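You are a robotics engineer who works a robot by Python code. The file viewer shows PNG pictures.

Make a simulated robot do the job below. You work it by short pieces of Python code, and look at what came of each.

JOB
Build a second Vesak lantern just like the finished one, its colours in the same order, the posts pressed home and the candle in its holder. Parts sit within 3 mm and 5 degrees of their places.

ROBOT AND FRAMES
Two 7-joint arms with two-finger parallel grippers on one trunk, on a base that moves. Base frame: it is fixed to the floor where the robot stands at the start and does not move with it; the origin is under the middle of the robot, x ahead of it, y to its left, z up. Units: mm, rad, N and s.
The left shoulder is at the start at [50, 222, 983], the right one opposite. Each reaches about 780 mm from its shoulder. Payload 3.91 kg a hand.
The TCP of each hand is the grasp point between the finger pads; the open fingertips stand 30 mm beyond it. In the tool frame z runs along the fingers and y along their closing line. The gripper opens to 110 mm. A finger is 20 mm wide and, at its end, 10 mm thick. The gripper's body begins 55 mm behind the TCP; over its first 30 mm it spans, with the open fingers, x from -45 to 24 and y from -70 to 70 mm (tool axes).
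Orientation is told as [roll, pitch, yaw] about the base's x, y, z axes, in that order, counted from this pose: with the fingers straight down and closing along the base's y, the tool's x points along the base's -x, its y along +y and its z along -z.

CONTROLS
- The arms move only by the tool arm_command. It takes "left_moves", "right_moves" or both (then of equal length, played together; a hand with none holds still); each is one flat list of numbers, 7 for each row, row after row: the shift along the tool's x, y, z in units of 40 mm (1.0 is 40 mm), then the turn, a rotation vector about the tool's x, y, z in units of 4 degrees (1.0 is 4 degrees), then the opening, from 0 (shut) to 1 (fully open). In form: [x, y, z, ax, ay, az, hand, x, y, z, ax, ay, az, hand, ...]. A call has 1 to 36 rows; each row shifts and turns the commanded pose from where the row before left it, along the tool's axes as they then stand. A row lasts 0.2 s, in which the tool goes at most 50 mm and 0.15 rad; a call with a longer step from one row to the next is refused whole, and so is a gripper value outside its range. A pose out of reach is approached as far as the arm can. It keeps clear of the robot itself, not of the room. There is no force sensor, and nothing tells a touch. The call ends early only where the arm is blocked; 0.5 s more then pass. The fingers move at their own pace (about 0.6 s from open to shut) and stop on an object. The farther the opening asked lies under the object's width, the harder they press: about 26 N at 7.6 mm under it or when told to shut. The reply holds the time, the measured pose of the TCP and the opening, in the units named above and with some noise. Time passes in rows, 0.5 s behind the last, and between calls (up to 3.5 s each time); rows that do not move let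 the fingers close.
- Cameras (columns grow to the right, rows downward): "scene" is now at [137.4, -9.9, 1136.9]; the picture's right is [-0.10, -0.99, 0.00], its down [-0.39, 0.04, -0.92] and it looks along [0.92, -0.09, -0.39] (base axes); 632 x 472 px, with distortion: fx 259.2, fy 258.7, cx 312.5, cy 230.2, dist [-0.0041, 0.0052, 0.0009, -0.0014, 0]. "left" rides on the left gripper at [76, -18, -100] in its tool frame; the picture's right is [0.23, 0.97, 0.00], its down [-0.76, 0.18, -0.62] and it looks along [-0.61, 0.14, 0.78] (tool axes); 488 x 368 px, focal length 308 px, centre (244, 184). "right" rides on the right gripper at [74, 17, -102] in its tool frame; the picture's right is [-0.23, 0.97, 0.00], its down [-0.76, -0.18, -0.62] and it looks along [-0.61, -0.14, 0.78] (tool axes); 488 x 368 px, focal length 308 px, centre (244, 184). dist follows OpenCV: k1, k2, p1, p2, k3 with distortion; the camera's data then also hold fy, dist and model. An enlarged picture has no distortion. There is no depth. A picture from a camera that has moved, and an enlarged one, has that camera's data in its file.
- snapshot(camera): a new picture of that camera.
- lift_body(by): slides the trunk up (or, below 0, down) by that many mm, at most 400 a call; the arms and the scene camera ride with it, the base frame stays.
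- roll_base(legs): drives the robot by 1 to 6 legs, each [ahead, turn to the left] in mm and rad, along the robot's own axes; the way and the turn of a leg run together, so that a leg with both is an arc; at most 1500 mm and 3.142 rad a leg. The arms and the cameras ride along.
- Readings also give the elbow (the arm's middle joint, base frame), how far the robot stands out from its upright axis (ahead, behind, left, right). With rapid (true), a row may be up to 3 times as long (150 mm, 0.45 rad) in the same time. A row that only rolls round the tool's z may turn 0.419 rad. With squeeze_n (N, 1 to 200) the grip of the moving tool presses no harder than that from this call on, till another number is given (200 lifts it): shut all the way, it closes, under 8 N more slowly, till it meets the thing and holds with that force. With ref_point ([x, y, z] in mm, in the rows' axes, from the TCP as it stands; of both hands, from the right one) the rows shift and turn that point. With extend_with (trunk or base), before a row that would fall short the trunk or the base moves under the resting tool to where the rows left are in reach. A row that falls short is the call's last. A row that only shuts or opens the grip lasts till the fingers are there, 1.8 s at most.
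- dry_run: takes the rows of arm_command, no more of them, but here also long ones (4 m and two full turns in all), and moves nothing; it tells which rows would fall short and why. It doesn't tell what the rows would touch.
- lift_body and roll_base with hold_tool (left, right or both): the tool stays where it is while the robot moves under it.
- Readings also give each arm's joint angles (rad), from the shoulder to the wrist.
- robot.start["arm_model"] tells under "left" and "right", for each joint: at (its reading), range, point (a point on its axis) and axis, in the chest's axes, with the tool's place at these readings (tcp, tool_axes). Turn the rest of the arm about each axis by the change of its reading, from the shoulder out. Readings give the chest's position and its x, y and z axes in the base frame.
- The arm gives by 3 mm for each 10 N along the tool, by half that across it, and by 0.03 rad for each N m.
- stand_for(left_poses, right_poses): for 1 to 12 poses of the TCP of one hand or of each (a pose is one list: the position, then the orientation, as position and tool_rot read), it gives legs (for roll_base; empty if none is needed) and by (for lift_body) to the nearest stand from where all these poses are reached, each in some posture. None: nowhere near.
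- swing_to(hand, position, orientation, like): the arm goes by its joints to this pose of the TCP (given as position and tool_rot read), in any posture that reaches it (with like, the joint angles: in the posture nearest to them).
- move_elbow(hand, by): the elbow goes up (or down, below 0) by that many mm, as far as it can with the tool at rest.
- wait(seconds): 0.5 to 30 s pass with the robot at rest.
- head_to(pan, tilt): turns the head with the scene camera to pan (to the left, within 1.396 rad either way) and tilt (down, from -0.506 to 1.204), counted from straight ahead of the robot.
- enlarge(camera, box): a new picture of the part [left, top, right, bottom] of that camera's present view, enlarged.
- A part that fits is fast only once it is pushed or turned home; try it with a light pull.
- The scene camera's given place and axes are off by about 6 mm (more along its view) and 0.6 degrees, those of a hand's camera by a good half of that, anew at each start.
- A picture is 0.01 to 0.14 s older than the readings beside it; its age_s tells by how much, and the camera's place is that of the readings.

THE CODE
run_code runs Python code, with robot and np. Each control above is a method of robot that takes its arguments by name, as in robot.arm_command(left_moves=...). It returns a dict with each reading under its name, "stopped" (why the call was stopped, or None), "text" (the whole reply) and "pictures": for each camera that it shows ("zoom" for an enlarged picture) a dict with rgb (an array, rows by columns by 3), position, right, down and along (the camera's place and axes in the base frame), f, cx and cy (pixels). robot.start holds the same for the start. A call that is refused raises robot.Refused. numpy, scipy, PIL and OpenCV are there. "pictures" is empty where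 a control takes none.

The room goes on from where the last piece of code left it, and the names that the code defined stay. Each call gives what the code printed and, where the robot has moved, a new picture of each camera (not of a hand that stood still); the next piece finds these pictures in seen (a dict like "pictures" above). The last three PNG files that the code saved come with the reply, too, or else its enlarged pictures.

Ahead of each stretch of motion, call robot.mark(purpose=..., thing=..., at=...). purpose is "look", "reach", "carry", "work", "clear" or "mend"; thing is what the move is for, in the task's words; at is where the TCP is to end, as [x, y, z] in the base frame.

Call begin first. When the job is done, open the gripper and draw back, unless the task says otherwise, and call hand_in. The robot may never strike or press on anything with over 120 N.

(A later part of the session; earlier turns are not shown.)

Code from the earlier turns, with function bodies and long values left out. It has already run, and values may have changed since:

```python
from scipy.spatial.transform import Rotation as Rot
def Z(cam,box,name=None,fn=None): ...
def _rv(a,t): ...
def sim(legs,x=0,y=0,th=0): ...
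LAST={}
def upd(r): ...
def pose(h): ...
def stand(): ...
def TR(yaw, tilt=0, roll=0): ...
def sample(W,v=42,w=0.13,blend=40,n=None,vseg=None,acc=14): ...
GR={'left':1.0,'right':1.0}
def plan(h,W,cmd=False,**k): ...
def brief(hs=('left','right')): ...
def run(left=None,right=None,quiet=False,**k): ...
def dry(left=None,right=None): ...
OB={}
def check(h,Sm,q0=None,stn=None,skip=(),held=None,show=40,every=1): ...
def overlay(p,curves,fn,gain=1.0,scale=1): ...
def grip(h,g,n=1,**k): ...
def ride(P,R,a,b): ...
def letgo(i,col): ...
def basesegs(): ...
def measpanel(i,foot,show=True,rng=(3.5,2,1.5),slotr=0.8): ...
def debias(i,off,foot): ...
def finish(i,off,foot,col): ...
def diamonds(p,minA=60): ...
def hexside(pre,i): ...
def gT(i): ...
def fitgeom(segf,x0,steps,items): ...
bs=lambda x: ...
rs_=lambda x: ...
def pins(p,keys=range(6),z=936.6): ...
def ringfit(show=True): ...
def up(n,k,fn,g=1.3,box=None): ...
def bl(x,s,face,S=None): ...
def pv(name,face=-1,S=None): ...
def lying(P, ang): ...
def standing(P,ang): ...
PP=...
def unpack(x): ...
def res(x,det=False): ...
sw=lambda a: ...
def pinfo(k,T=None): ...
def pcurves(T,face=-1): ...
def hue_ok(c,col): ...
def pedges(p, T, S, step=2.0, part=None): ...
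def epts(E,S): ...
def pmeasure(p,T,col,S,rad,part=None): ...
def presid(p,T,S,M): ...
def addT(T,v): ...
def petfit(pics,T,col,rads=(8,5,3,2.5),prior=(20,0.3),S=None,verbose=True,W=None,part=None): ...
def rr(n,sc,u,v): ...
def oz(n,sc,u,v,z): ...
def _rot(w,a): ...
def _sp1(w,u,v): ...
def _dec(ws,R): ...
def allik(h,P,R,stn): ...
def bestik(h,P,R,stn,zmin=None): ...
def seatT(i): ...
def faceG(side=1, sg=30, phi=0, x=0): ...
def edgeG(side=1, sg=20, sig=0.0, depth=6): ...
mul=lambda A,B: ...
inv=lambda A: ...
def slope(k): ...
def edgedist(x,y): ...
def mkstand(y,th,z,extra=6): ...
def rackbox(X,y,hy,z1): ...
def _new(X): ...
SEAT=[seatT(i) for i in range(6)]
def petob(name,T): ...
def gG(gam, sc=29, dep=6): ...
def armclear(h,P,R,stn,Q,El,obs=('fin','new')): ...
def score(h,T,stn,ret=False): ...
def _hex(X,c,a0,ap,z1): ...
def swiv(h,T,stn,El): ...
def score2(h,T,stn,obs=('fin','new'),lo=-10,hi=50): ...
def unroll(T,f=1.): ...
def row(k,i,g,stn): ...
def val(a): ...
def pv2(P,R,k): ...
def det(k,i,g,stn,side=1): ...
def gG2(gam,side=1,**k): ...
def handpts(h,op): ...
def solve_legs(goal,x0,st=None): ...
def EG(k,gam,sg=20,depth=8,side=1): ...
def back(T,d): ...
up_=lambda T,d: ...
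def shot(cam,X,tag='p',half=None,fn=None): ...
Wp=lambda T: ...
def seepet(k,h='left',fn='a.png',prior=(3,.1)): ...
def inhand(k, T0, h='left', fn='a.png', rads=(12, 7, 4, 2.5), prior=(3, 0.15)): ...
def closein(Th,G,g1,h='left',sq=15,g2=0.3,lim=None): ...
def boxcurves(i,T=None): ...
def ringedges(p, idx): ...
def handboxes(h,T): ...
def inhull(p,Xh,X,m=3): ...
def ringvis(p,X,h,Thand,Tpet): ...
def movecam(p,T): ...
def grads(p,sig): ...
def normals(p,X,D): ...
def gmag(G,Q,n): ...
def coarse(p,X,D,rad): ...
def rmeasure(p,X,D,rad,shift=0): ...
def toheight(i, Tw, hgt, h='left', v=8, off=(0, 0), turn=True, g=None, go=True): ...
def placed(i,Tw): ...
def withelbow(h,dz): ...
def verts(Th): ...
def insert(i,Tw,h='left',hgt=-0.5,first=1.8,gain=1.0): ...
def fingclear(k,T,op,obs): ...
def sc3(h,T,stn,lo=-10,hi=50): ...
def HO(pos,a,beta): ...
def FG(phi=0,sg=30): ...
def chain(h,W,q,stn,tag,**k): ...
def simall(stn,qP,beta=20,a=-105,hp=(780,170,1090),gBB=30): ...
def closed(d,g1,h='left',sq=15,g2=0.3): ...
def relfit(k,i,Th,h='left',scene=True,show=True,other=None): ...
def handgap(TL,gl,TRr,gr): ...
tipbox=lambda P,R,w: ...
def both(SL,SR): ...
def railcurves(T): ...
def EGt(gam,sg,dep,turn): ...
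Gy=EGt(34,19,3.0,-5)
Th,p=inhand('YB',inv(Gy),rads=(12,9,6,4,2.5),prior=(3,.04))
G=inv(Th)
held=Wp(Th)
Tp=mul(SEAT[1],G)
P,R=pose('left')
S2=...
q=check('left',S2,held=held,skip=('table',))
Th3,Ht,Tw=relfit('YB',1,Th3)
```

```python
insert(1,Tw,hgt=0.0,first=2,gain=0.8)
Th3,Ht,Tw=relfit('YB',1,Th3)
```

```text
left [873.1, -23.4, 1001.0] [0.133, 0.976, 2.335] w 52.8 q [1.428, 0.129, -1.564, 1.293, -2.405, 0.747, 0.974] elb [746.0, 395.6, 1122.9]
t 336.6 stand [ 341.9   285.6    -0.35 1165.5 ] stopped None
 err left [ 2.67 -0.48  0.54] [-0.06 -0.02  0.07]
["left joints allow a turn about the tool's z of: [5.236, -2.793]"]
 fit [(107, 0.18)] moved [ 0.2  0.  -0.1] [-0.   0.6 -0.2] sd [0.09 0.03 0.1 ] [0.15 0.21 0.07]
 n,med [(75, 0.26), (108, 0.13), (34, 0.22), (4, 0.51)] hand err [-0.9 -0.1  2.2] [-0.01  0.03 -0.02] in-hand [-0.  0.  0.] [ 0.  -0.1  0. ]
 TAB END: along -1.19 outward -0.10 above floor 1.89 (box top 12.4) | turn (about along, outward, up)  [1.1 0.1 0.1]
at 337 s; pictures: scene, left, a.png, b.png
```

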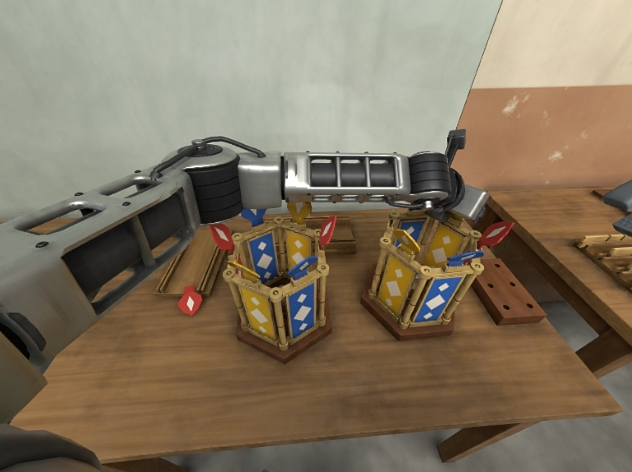

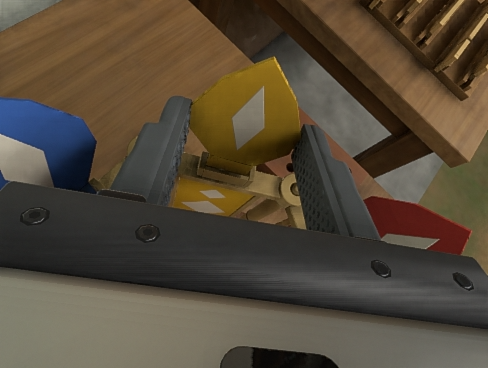

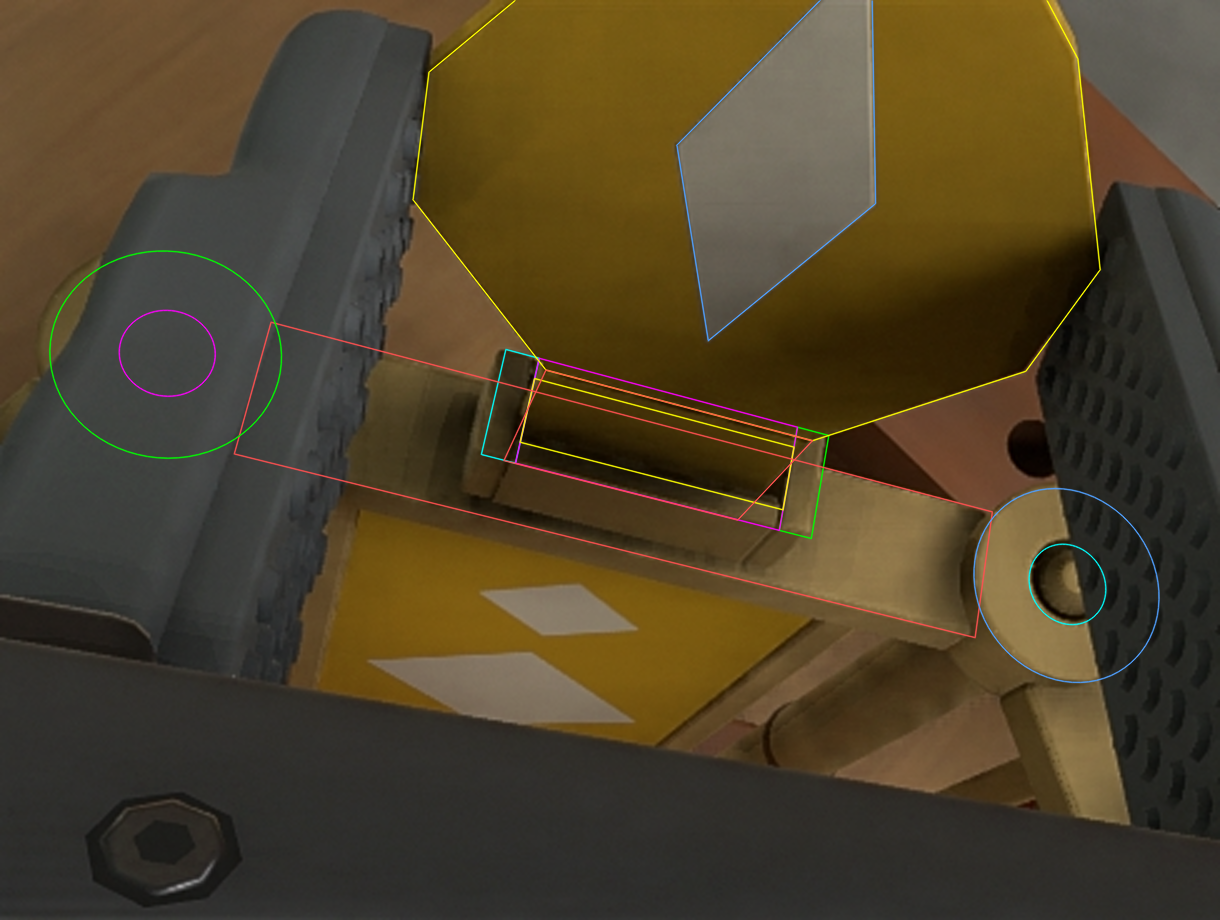

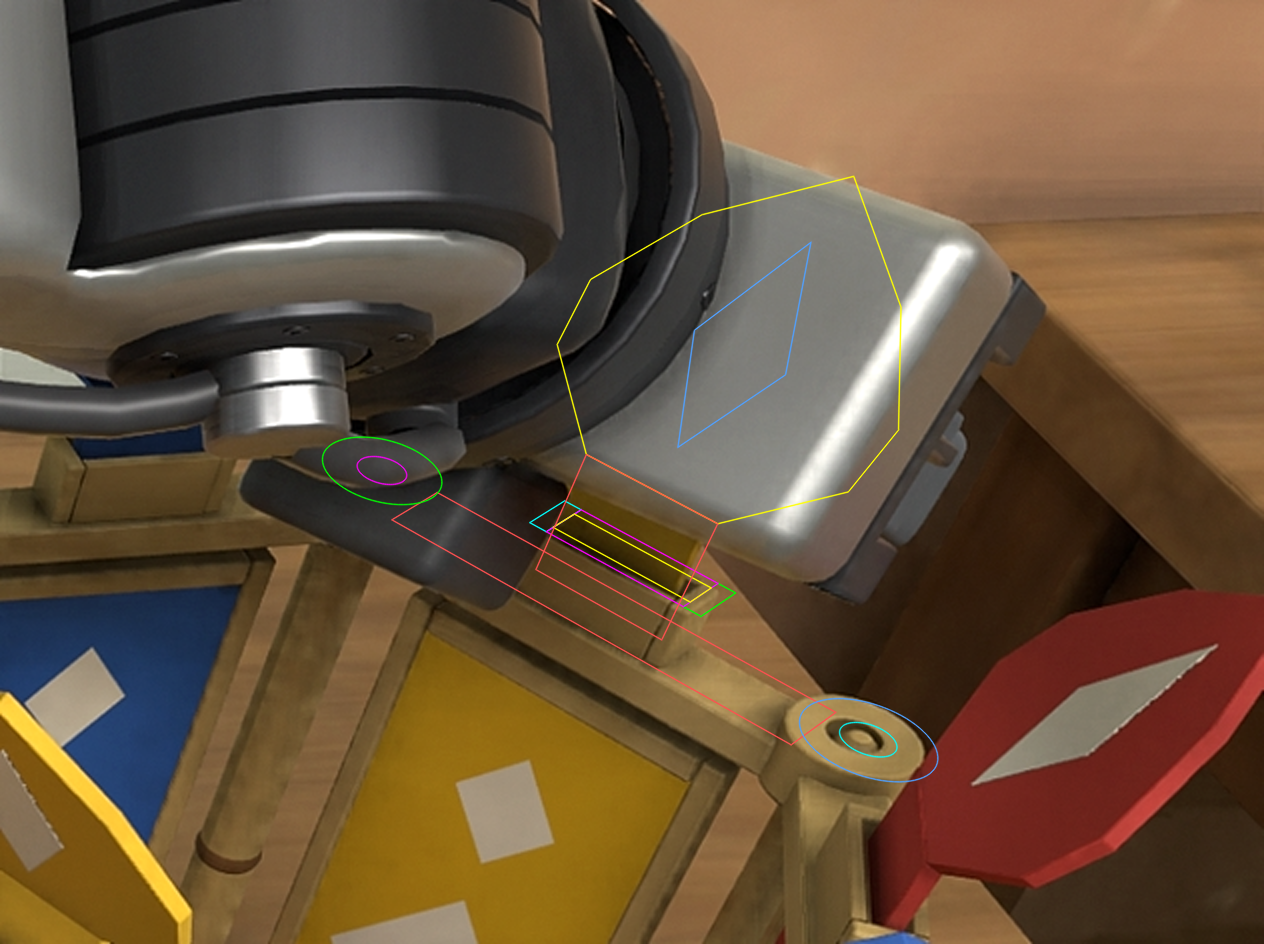

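```python
robot.mark(purpose='clear',thing='yellow petal',at=[850,20,1070])
grip('left',0.57);Th3,Ht,Tw=relfit('YB',1,Th3,scene=False,show=False);placed(1,mul(SEAT[1],(np.array([0,1.3,0]),_rv([1,0,0],-0.06))))
for gam in(8,15,22):
    for sg,dep in((26,4.5),(29,4)):
        G=EG('',gam,sg,dep);T=mul(PP['RB'],G);Th_=inv(G)
        print(gam,sg,dep,fingclear('RB',T,.57,['table','petrack','fin']),[(Th_[1]@pv(a,0)+Th_[0]).round(1)[[0,2]].tolist() for a in('2+',)])
stn=stand()
for phi in(0,-15,-25,-35):
    for dz in(0,40):
        T=up_(mul(SEAT[5],FG(phi,28)),dz);d,Q,m,El=allik('right',*T,stn)
        if len(Q)==0: print(phi,dz,'far',round(d));continue
        ps_=swiv('right',T,stn,El);fam=(Q[:,5]>0)&(Q[:,2]<0)&(ps_>-20)&(ps_<70)
        print(phi,dz,round(d),[(int(a),round(float(b),2)) for a,b in sorted(zip(ps_[fam],m[fam]))][::3],round(float(OB['fin'](np.vstack(list(handpts('right',.2).values()))@T[1].T+T[0]).min())))
```

```text
left width 62.8 stopped None
 fit [(99, 0.16)] moved [1.2 0.  0.8] [ 0.4 -3.4 -0.3] sd [0.05 0.03 0.09] [0.22 0.16 0.09]
 n,med [(109, 0.3), (100, 0.12)] hand err [-1.1 -1.2 -0.1] [ 0.02 -0.06 -0.14] in-hand [-0.  0.  0.] [ 0.1 -0.  -0. ]
 TAB END: along -0.39 outward 0.59 above floor 0.05 (box top 12.4) | turn (about along, outward, up)  [-2.3  0.1  0.3]
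8 26 4.5 {'table': 3.9, 'petrack': 1.7, 'fin': 62.7} [[0.0, 25.5]]
8 29 4 {'table': 3.5, 'petrack': 4.4, 'fin': 61.4} [[-2.9, 25.1]]
15 26 4.5 {'table': 2.7, 'petrack': 1.3, 'fin': 58.8} [[-0.0, 25.5]]
15 29 4 {'table': 2.3, 'petrack': 4.0, 'fin': 58.0} [[-3.0, 25.5]]
22 26 4.5 {'table': 1.6, 'petrack': 1.0, 'fin': 53.5} [[0.0, 25.5]]
22 29 4 {'table': 1.2, 'petrack': 3.8, 'fin': 52.7} [[-3.0, 25.8]]
0 0 far 616
0 40 far 620
-15 0 572 [(-15, 0.05), (0, 0.06), (14, 0.05), (29, 0.03), (44, -0.01), (59, -0.06)] 35
-15 40 575 [(-18, 0.02), (-3, 0.04), (11, 0.04), (26, 0.02), (41, -0.01), (56, -0.05)] 64
-25 0 543 [(-16, 0.11), (-1, 0.19), (13, 0.18), (28, 0.15), (43, 0.1), (58, 0.02)] 21
-25 40 545 [(-19, 0.04), (-4, 0.13), (10, 0.18), (25, 0.16), (40, 0.11), (55, 0.05)] 49
-35 0 514 [(-19, 0.1), (-4, 0.19), (10, 0.26), (25, 0.23), (40, 0.17), (55, 0.08)] 8
-35 40 516 [(-17, 0.06), (-2, 0.16), (12, 0.26), (27, 0.23), (42, 0.17), (57, 0.09)] 34
at 337 s; pictures: scene, left, 1044_zoom.png, 1046_zoom.png
```

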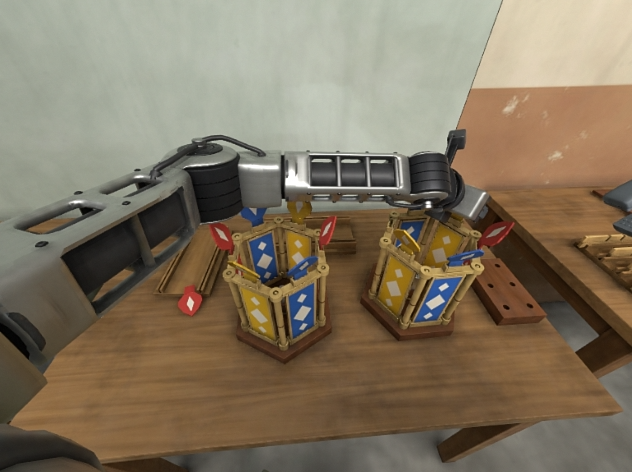

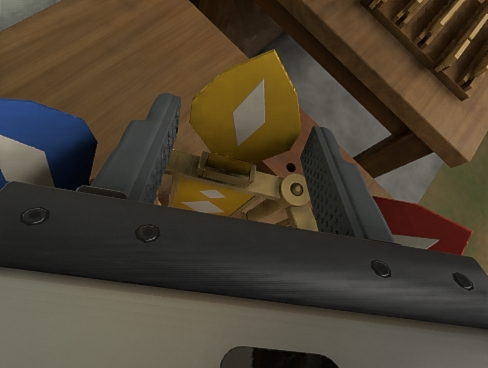

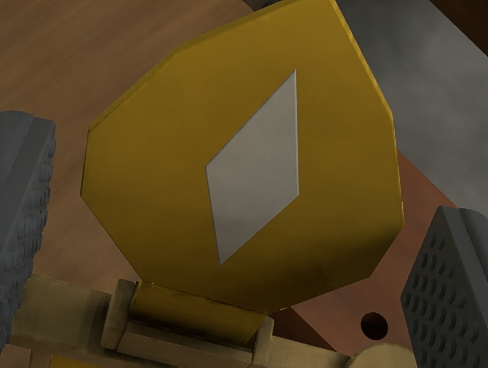

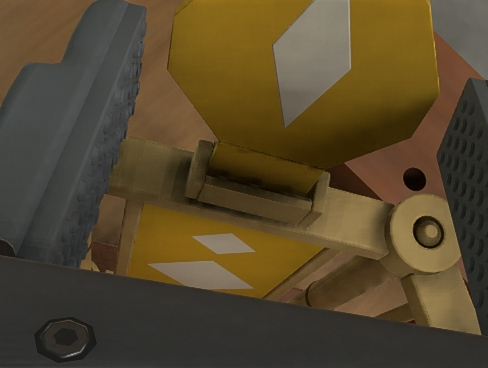

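```python
x,y,th,z=stand();legs=[[10.,0.3],[32.,0.]];SZ=(*sim(legs,x,y,th),z);print(SZ,edgedist(*SZ[:2]))
P,R=pose('left');PK1=(np.array([870,330,1125.]),TR(0.9,-0.25))
S1=plan('left',[(*back((P+[0,0,22],R),40),.57,20),(np.array([860,110,1130.]),TR(1.8,-0.6),.57,90),(*PK1,.57)],vseg=[20]);q=check('left',S1)
Gr=EG('',10,28,4.3);Tg=mul(PP['RB'],Gr);g=lambda T,o=.57:(T[0],T[1],o)
T0=ride(*PK1,stand(),SZ);print(T0[0])
q,e=chain('left',[g(T0),g((np.array([830,570,1030.]),TR(0.45,0)))+(90,),g(back(Tg,100)),g(Tg)],q,SZ,'to RB',skip=('RB',))
H=HO((790,175,1100),-105,22);TL=mul(H,Gr)
q,e=chain('left',[e,g(up_(Tg,70)),g((np.array([835,560,1090.]),TR(0.6,-0.1)))+(90,),g((np.array([830,300,1135.]),TR(1.15,-0.8)))+(80,),g(TL)],q,SZ,'to HO',skip=('RB','table','petrack'),held=Wp(inv(Gr)))
Tr0=ride(*pose('right'),stand(),SZ);print(Tr0[0]);Tf=mul(H,FG(-8,28));Tp=mul(SEAT[5],FG(-8,28))
qr,er=chain('right',[g(Tr0,.25),g(back(Tf,65),.25),g(Tf,.2)],np.array(LAST['right_joint angles']),SZ,'R to HO')
qr,er=chain('right',[er,g((np.array([810,110,1140.]),TR(-1.9,0,0.5)),0)+(50,),g((Tp[0]+[0,0,95],Tp[1]),0)+(30,),g(Tp,0)],qr,SZ,'R to 5',held=Wp(inv(FG(-8,28))))
r=dry(left=S1)
```

```text
(np.float64(383.7135136886108), np.float64(281.9016044449233), np.float64(-0.05287186228521118), 1165.5) 180.73103962149915
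rows 17 unreach [] q end [ 1.78  0.79 -1.41  1.42 -1.22  1.8  -1.16] elbow [ 738.31  587.27 1214.92]
  near: [((1.1), 'fing', 'p1', 0), ((11.9), 'fing', 'p0', 0), ((15.2), 'fing', 'p2', 0), ((23.2), 'fing', 'new', 0), ((25.4), 'body', 'p3', 0), ((26.9), 'wrist', 'p4', 0), ((31.2), 'fore', 'p4', 0), ((32.9), 'body', 'p2', 0), ((33.8), 'body', 'p0', 0), ((35.8), 'body', 'new', 0), ((38.7), 'body', 'p4', 1)]
[ 875.01  480.35 1125.  ]
to RB: margin 0.20 q6 row 2 rows 15 unreach [] q end [ 1.18  0.98 -1.72  1.67 -1.89  1.09 -1.97] elbow [ 623.91  728.86 1093.2 ]
  near: [((3.1), 'fing', 'table', 15), ((3.4), 'fing', 'petrack', 15)]
to HO: margin 0.17 q6 row 10 rows 20 unreach [] q end [ 1.57  0.43 -1.35  1.65 -0.96  0.95 -0.7 ] elbow [ 728.8   593.94 1169.94]
  near: []
[ 772.48   68.04 1162.7 ]
R to HO: margin 0.25 q6 row 0 rows 8 unreach [] q end [ 1.67  1.05 -1.35  1.91 -0.9   1.18 -2.13] elbow [ 572.7  -199.16 1186.65]
  near: []
R to 5: margin 0.07 q6 row 27 rows 31 unreach [] q end [ 1.83  0.25 -1.89  1.31 -1.48  1.8   1.34] elbow [ 703.56  -12.05 1235.1 ]
  near: [((-4.0), 'held', 'new', 31), ((35.8), 'fing', 'new', 31)]
every row is in reach
at 337 s; pictures: scene
```

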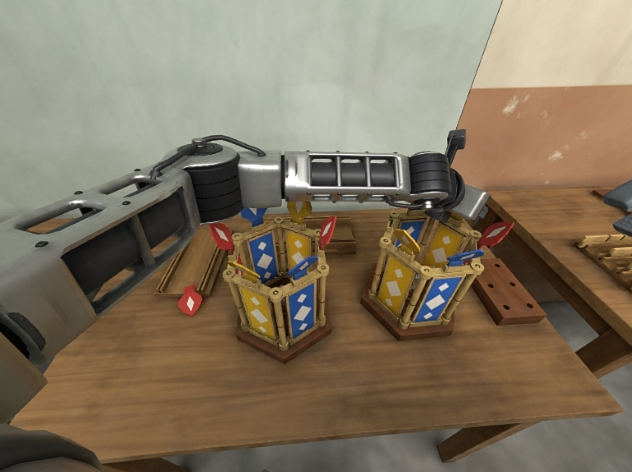

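```python
run(left=S1)
robot.mark(purpose='reach',thing='red petal',at=[float(a) for a in Tg[0].round()])
r=upd(robot.roll_base(legs=legs));brief();print(edgedist(*stand()[:2]))
r=upd(robot.head_to(pan=0.0,tilt=0.72))
Tl=back(Tg,45);S1=plan('left',[(np.array([832,570,1030.]),TR(0.45,0),.57,90),(*back(Tg,110),.57,40),(*Tl,.57)]);q=check('left',S1,skip=('RB',))
r=dry(left=S1)
if r['text'].startswith('every'):
    run(left=S1);Tb,p=seepet('RB');pinfo('RB',Tb);pinfo('RB')
    ps=shot('scene',np.vstack([Wp(SEAT[i]) for i in range(6)]),'all');overlay(ps,sum([boxcurves(i)[5:6]+boxcurves(i)[2:3] for i in range(6)],[]),'b.png',1.1,2)
```

```text
left [867.3, 329.0, 1124.0] [0.002, 0.252, 0.904] w 62.8 q [1.747, 0.792, -1.363, 1.438, -1.243, 1.82, -1.14] elb [739.4, 584.8, 1210.0]
t 341.0 stand [ 342.1   285.6    -0.35 1166.5 ] stopped None
 err left [-2.7 -1.  -1. ] [-0.02  0.16  0.2 ]
["left joints allow a turn about the tool's z of: [1.92, -4.189]"]
left [871.4, 477.5, 1126.4] [0.002, 0.252, 1.202] w 62.8 q [1.747, 0.791, -1.363, 1.438, -1.243, 1.82, -1.138] elb [674.8, 685.2, 1211.3]
right [771.1, 67.6, 1164.1] [0.852, 0.236, 0.296] w 26.5 q [1.665, 0.944, -1.312, 1.52, -0.634, 1.758, -2.545] elb [597.1, -181.7, 1191.4]
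t 343.2 stand [ 383.4   282.     -0.06 1166.7 ] stopped None
181.03846435413075
rows 14 unreach [] q end [ 1.21  1.05 -1.64  1.77 -1.86  1.21 -1.96] elbow [ 614.36  740.12 1107.57]
  near: [((25.7), 'fing', 'petrack', 14)]
every row is in reach
left [820.7, 553.1, 817.1] [-0.015, -0.042, 0.344] w 62.8 q [1.216, 1.045, -1.637, 1.77, -1.864, 1.213, -1.96] elb [615.6, 739.5, 1104.9]
t 347.7 stand [ 383.5   281.6    -0.06 1163.5 ] stopped None
 err left [ 0.07 -0.01 -2.82] [0.2  0.04 0.2 ]
["left joints allow a turn about the tool's z of: [1.047, -5.061]"]
 fit [(138, 0.17)] moved [-0.5 -1.   1.6] [ 1.2 -0.4 -0.2] sd [0.04 0.04 0.09] [0.32 0.16 0.09]
RB [848.4 560.9 759.3] tabdir 19.3 tab rise -6.9 roll -0.1 | under: tip [796.9 542.8 739.8] 2+- 749.7 749.8 tab end 754.8 754.8
RB [849.  561.9 757.7] tabdir 19.3 tab rise -7.6 roll -1.1 | under: tip [797.3 543.3 738.9] 2+- 748.0 749.0 tab end 752.6 753.1
at 348 s; pictures: scene, right, left, a.png, b.png
```

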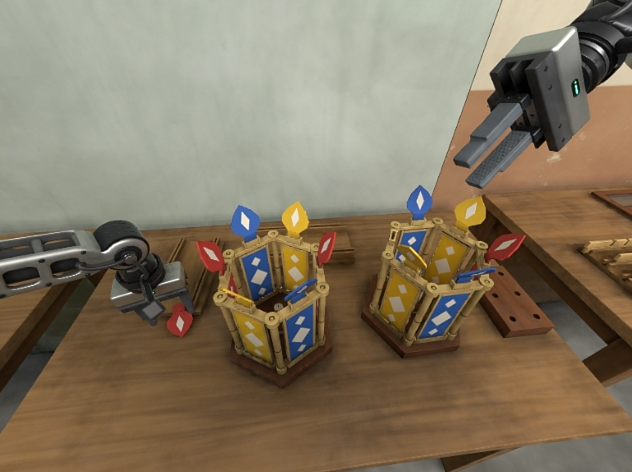

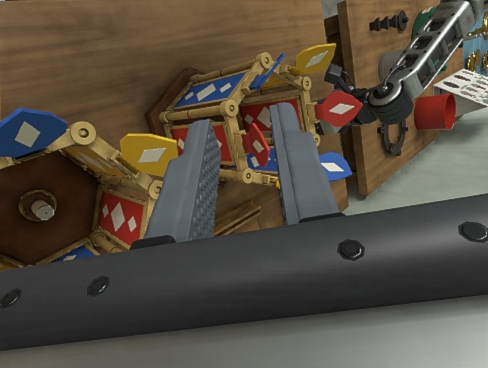

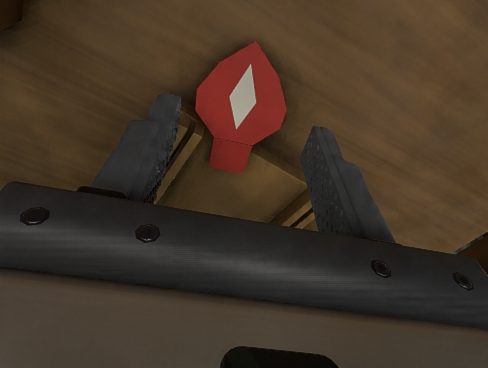

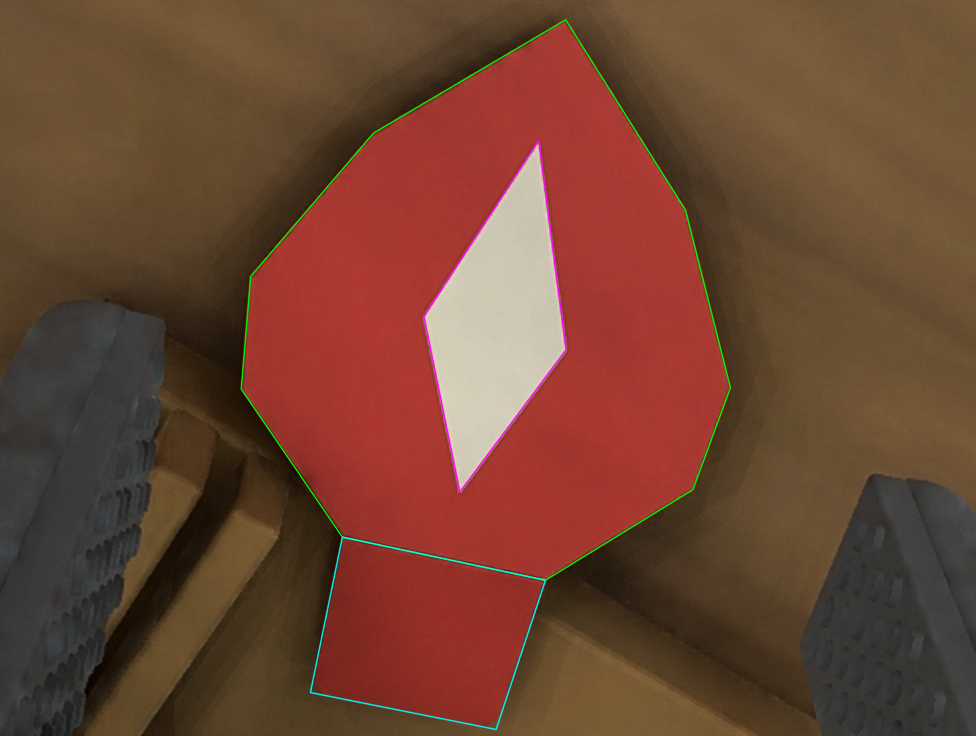

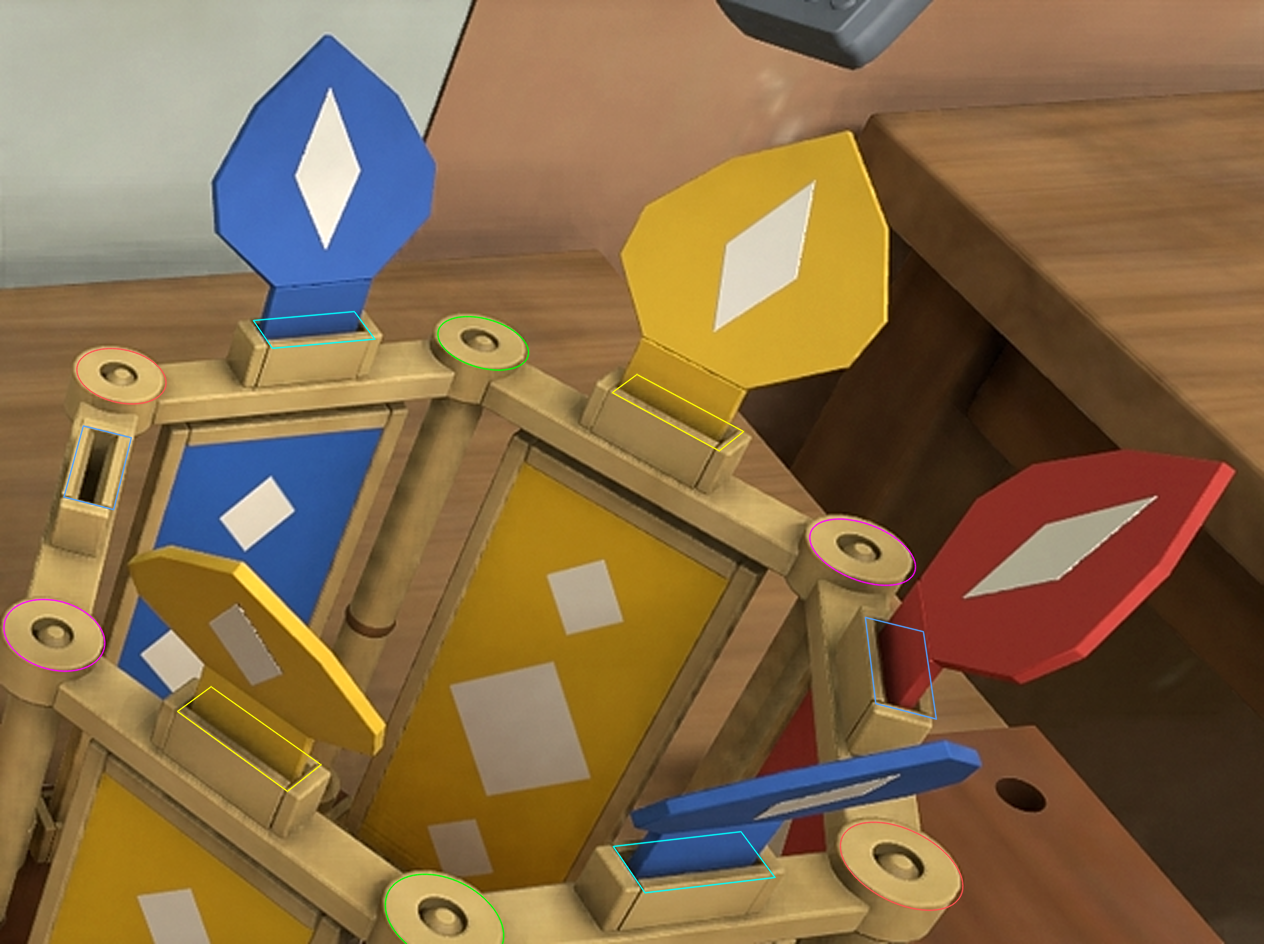

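```python
OB.pop('RB');Tg=mul(Tb,Gr)
S=plan('left',[(*back(Tg,20),.57,20),(*back(Tg,0.5),.57)],v=20)
run(left=S);Th,p=inhand('RB',inv(Gr));verts(Th)
```

```text
left [823.8, 552.6, 780.7] [-0.007, -0.058, 0.334] w 62.8 q [1.148, 0.991, -1.663, 1.691, -1.929, 1.136, -1.953] elb [620.1, 730.4, 1090.0]
t 348.9 stand [ 383.5   281.7    -0.06 1163.5 ] stopped None
 err left [1.83 0.91 3.98] [-0.24 -0.28 -0.19]
["left joints allow a turn about the tool's z of: [1.047, -5.061]"]
 fit [(134, 0.23)] moved [1.8 0.4 4.4] [-0.1  0.1 -0.1] sd [0.05 0.03 0.09] [0.25 0.12 0.08]
contact vertices in tool [array([-11.7,  26.4,  26.4]), array([-0.1, 27.4, 29.5]), array([-11.8, -25.6,  26.5]), array([ -0.2, -26.6,  29.6])]
at 349 s; pictures: scene, left, a.png
```

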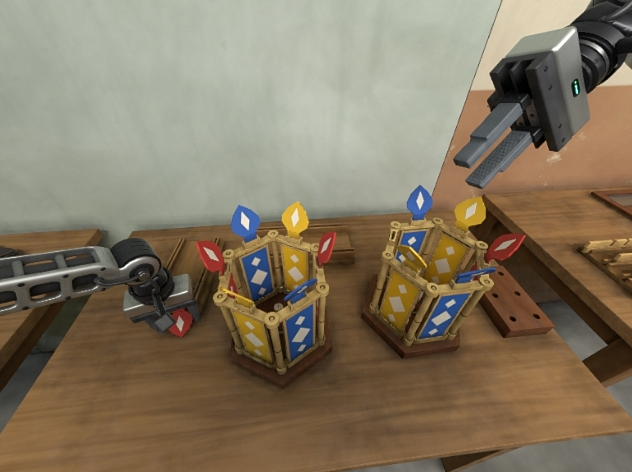

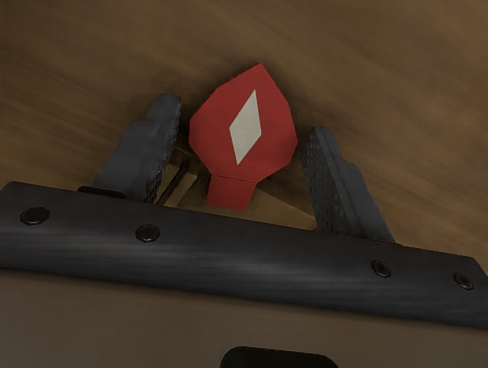

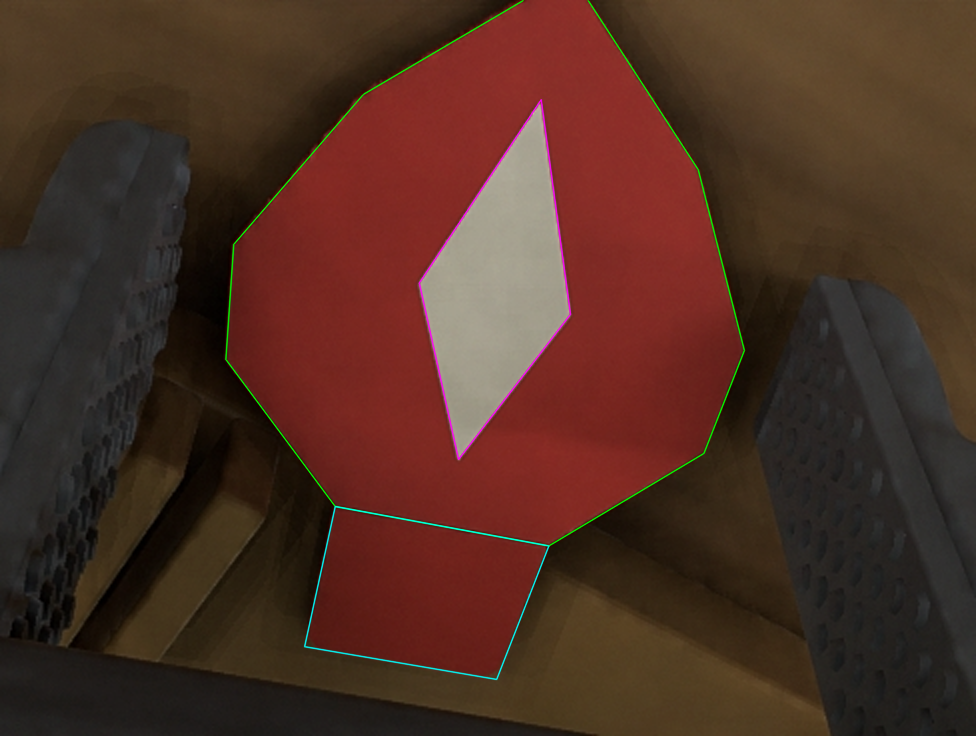

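```python
closed([1.9,0.3,4.6],0.555)
Th,p=inhand('RB',inv(Gr));verts(Th)
G=inv(Th);held=Wp(Th);H=HO((797,160,1092),-100,24);TL=mul(H,G);P,R=pose('left')
SL=plan('left',[(P+[-4,2,70],R,None,30),(np.array([835,565,1095.]),TR(0.6,-0.1),None,90),(np.array([835,290,1135.]),TR(1.2,-0.8),None,80),(*TL,None)],vseg=[25]);ql=check('left',SL,held=held,skip=('table',))
Gf=FG(-10,28);Tf=mul(H,Gf);Tr=back(Tf,65);print(Tr[0],pose('right')[0])
SR=plan('right',[(*Tr,.25)],n=10);SL,SR=both(SL,SR);qr=check('right',SR)
print('gap',min(handgap(a[:2],.5,b[:2],b[2]) for a,b in zip(SL,SR)),handgap(TL,.62,Tf,.2))
r=dry(left=SL,right=SR)
```

```text
width 52.9 None
 fit [(135, 0.23)] moved [-1.   0.3 -0.8] [ 0.   2.5 -0.8] sd [0.07 0.03 0.09] [0.24 0.12 0.05]
contact vertices in tool [array([-14.1,  26.2,  20.7]), array([-2.3, 27. , 23.3]), array([-14.8, -25.8,  20.7]), array([ -3.1, -27. ,  23.3])]
rows 22 unreach [] q end [ 1.59  0.37 -1.36  1.63 -1.12  0.95 -0.53] elbow [ 734.28  574.98 1174.23]
  near: [((1.4), 'held', 'petrack', 0), ((7.3), 'fing', 'petrack', 0)]
[ 795.59   66.98 1171.85] [ 771.6   67.6 1163.9]
rows 22 unreach [] q end [ 1.69  1.07 -1.3   1.65 -0.74  1.46 -2.38] elbow [ 566.04 -202.66 1188.06]
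  near: []
gap 51.82928925678466 22.11841778653137
every row is in reach
at 351 s; pictures: scene, left, a.png
```

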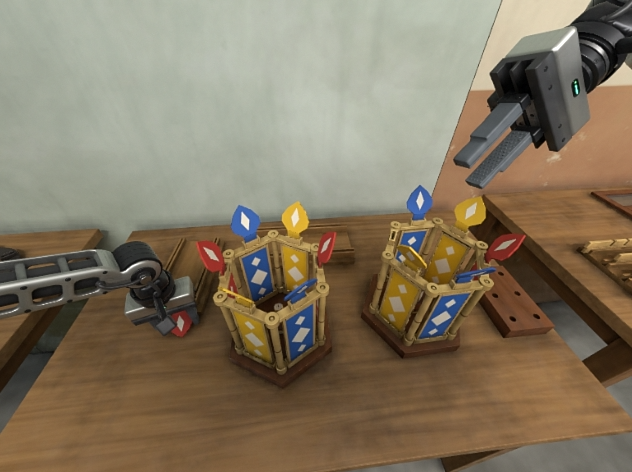

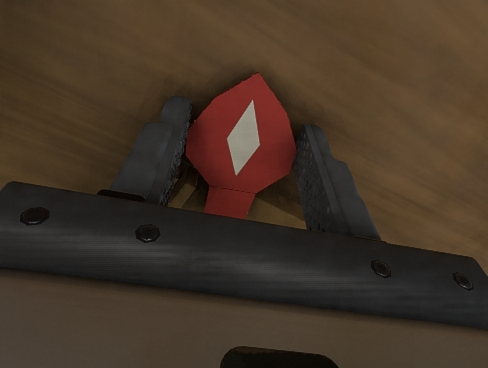

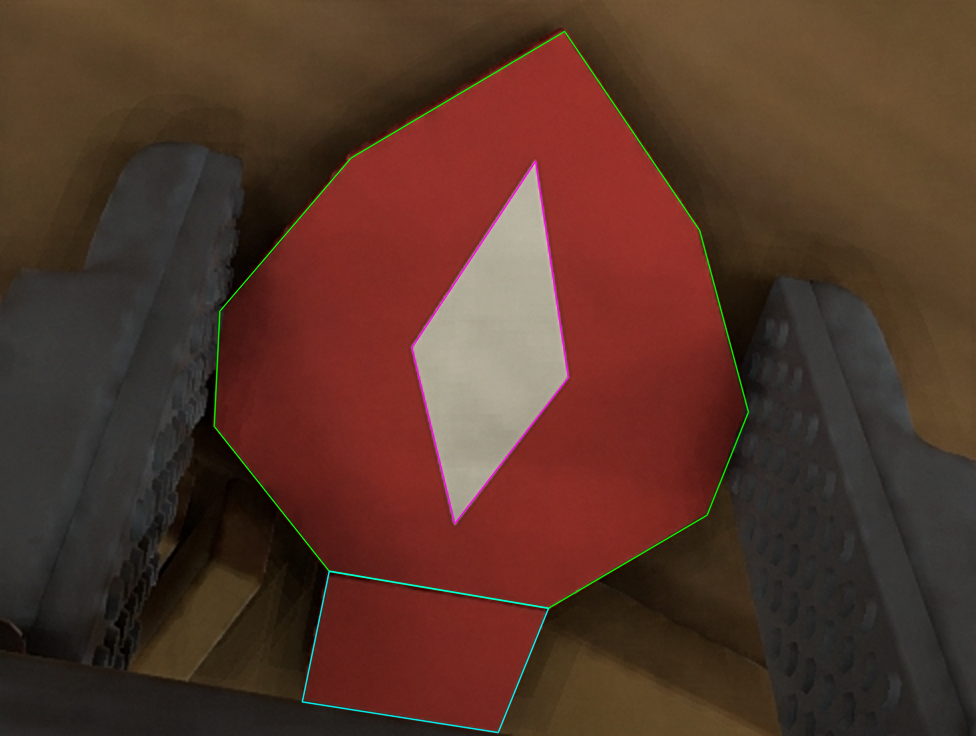

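```python
robot.mark(purpose='carry',thing='red petal',at=[float(a) for a in TL[0].round()])
run(left=SL,right=SR)
Th,p=inhand('RB',Th);Tw=mul(pose('left'),Th)
pr=shot('right',Wp(Tw),'pet',half=60);ps=shot('scene',np.vstack([Wp(Tw),pose('right')[0]]),'ho')
Tr_=petfit([pr],Tw,'red',rads=(12,8,5,3,2.5),prior=(2,.01));Ts_=petfit([ps],Tw,'red',rads=(10,6,4,2.5),prior=(2,.01))
overlay(pr,pcurves(Tr_)+pcurves(Tr_,1),'b.png',1.2,2.5);overlay(ps,pcurves(Ts_),'c.png',1.1,2)
```

```text
left [797.8, 156.5, 1124.4] [-0.012, 0.937, 1.377] w 52.9 q [1.592, 0.368, -1.36, 1.621, -1.105, 0.946, -0.543] elb [732.4, 577.1, 1173.7]
right [794.9, 66.9, 1171.7] [0.86, 0.114, -0.046] w 26.5 q [1.676, 1.07, -1.279, 1.66, -0.749, 1.466, -2.377] elb [564.0, -201.1, 1185.9]
t 355.3 stand [ 382.5   282.     -0.06 1165.3 ] stopped None
 err left [ 1.26 -1.05 -0.7 ] [-0.19  0.22 -0.08]
 err right [-0.69 -0.08 -0.15] [-0.16 -0.   -0.2 ]
["left joints allow a turn about the tool's z of: [2.443, -4.712]", "right joints allow a turn about the tool's z of: [5.76, -0.698]"]
 fit [(114, 0.22)] moved [-0.  -0.  -0.3] [ 1.1 -1.5  0.4] sd [0.07 0.03 0.11] [0.28 0.48 0.09]
 fit [(50, 0.11)] moved [ 0.5  3.9 -0.8] [ 0.4  1.1 -0.1] sd [0.35 0.47 0.52] [0.05 0.24 0.27]
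 fit [(95, 0.17)] moved [1.9 1.4 0.4] [ 0.6  1.3 -0.8] sd [0.37 0.15 0.23] [0.09 0.13 0.17]
at 355 s; pictures: scene, right, left, a.png, b.png, c.png
```

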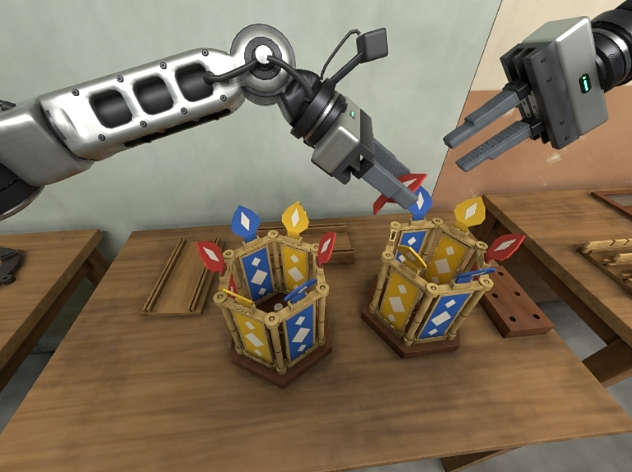

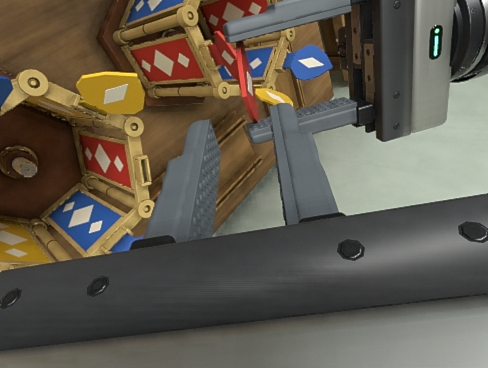

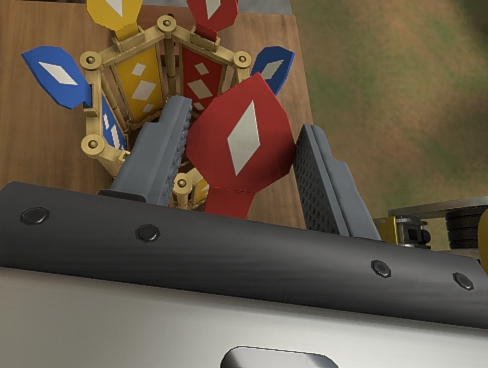

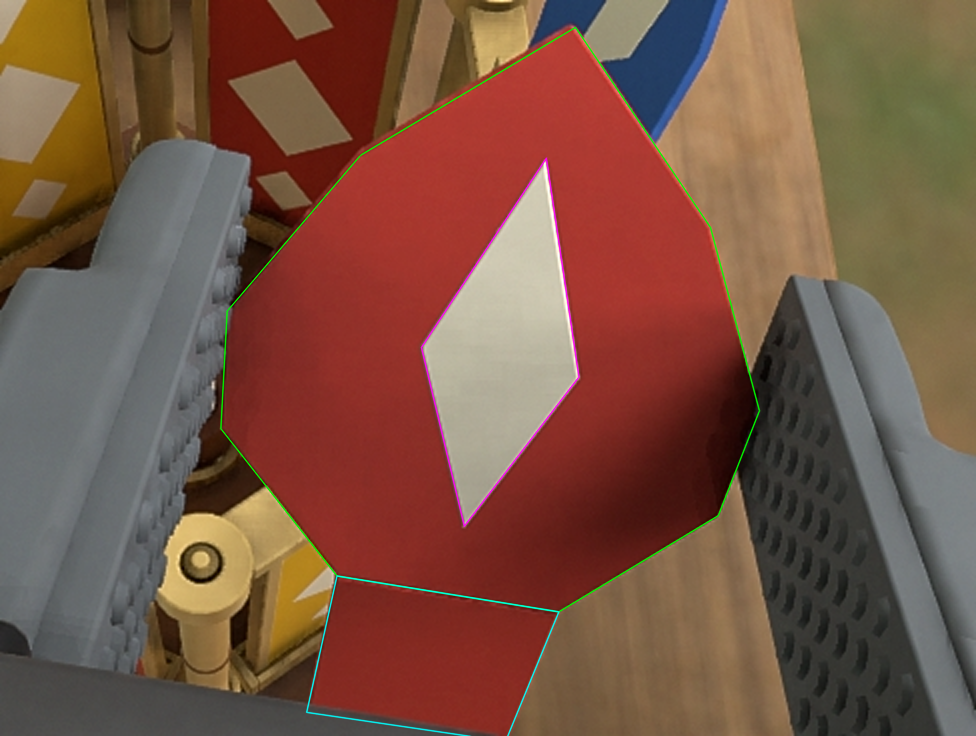

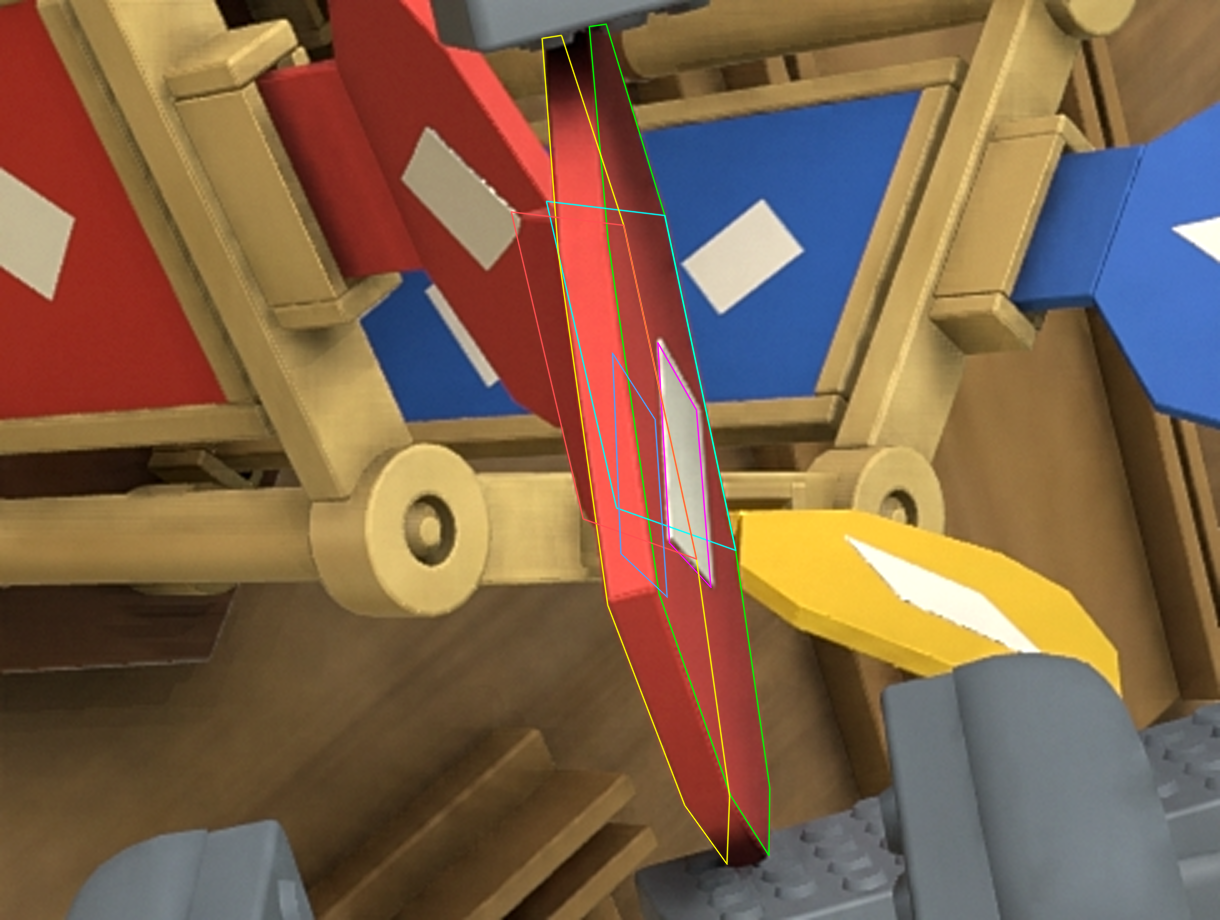

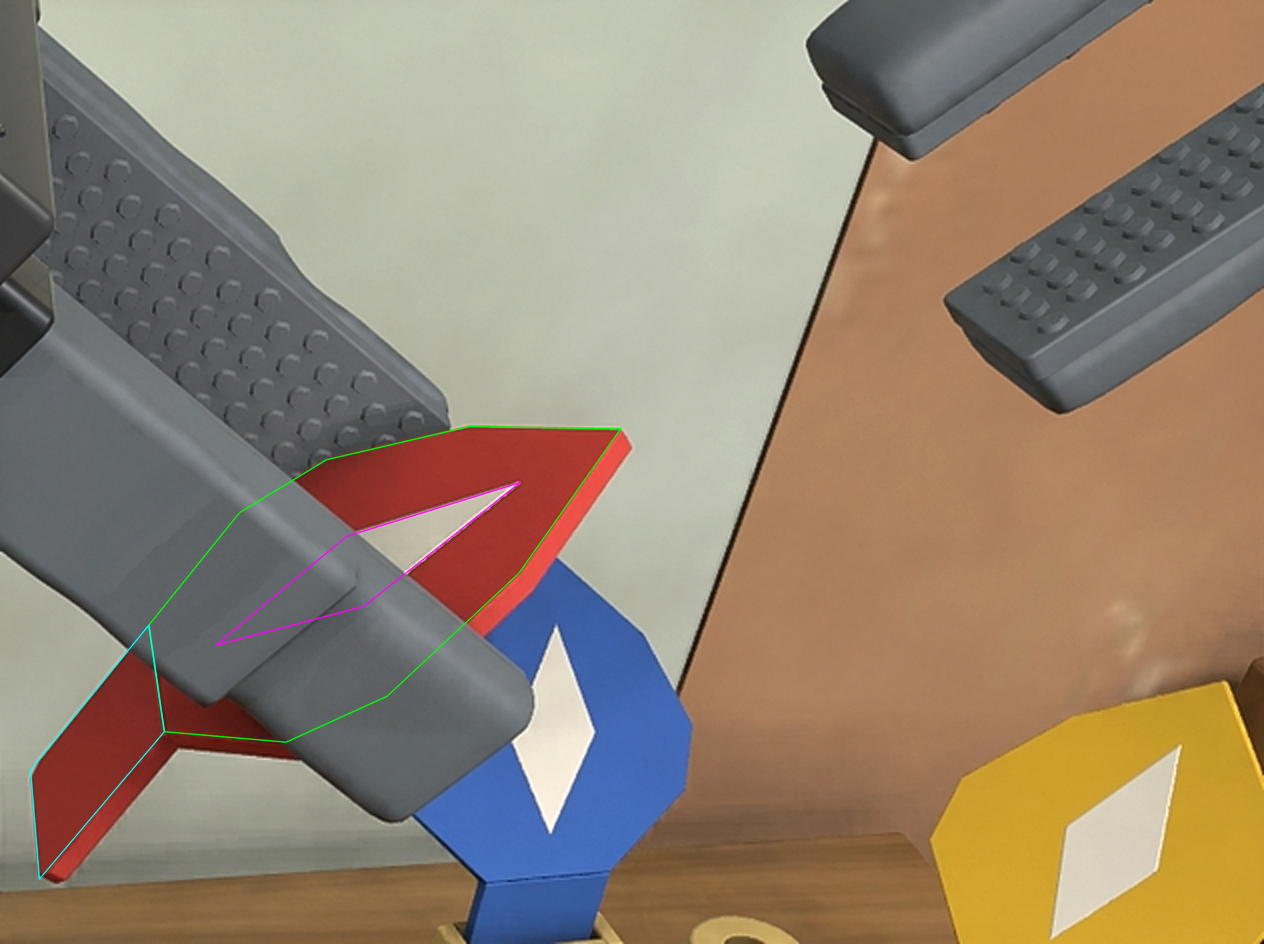

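```python
yax=pose('right')[1][:,1];Pm=(Tr_[0]+Ts_[0])/2;Pm+=yax*((Tr_[0]-Pm)@yax);Tm=(Pm,Tr_[1]);Tf=mul(Tm,Gf)
robot.mark(purpose='reach',thing='red petal',at=[float(a) for a in Tf[0].round()])
S=plan('right',[(*back(Tf,35),.2,15),(*Tf,.15)],v=20);run(right=S,squeeze_n=15)
Tq,p=inhand('RB',inv(Gf),h='right',rads=(10,6,4,2.5),prior=(1,.01));e=mul(Tq,Gf);print('offset in right tool',e[0].round(1),np.degrees(Rot.from_matrix(e[1]).as_rotvec()).round(1),'blade at s=40',(Tq[1]@bl(0,40,0)+Tq[0]).round(1))
```

```text
right [796.3, 117.9, 1128.5] [0.89, 0.122, -0.029] w 17.5 q [1.602, 1.019, -1.342, 1.763, -0.785, 1.272, -2.375] elb [578.5, -196.2, 1178.1]
t 356.9 stand [ 382.4   282.     -0.06 1165.4 ] stopped None
 err right [0.52 0.43 0.22] [0.11 0.25 0.07]
["right joints allow a turn about the tool's z of: [5.934, -0.698]"]
 fit [(58, 0.09)] moved [0.1 0.3 0.4] [ 0.1 -0.9 -0.1] sd [0.28 0.04 0.33] [0.04 0.25 0.06]
offset in right tool [1.  0.3 0.5] [ 0.1 -0.9 -0.1] blade at s=40 [ 1.1  0.3 18.6]
at 357 s; pictures: scene, right, a.png
```

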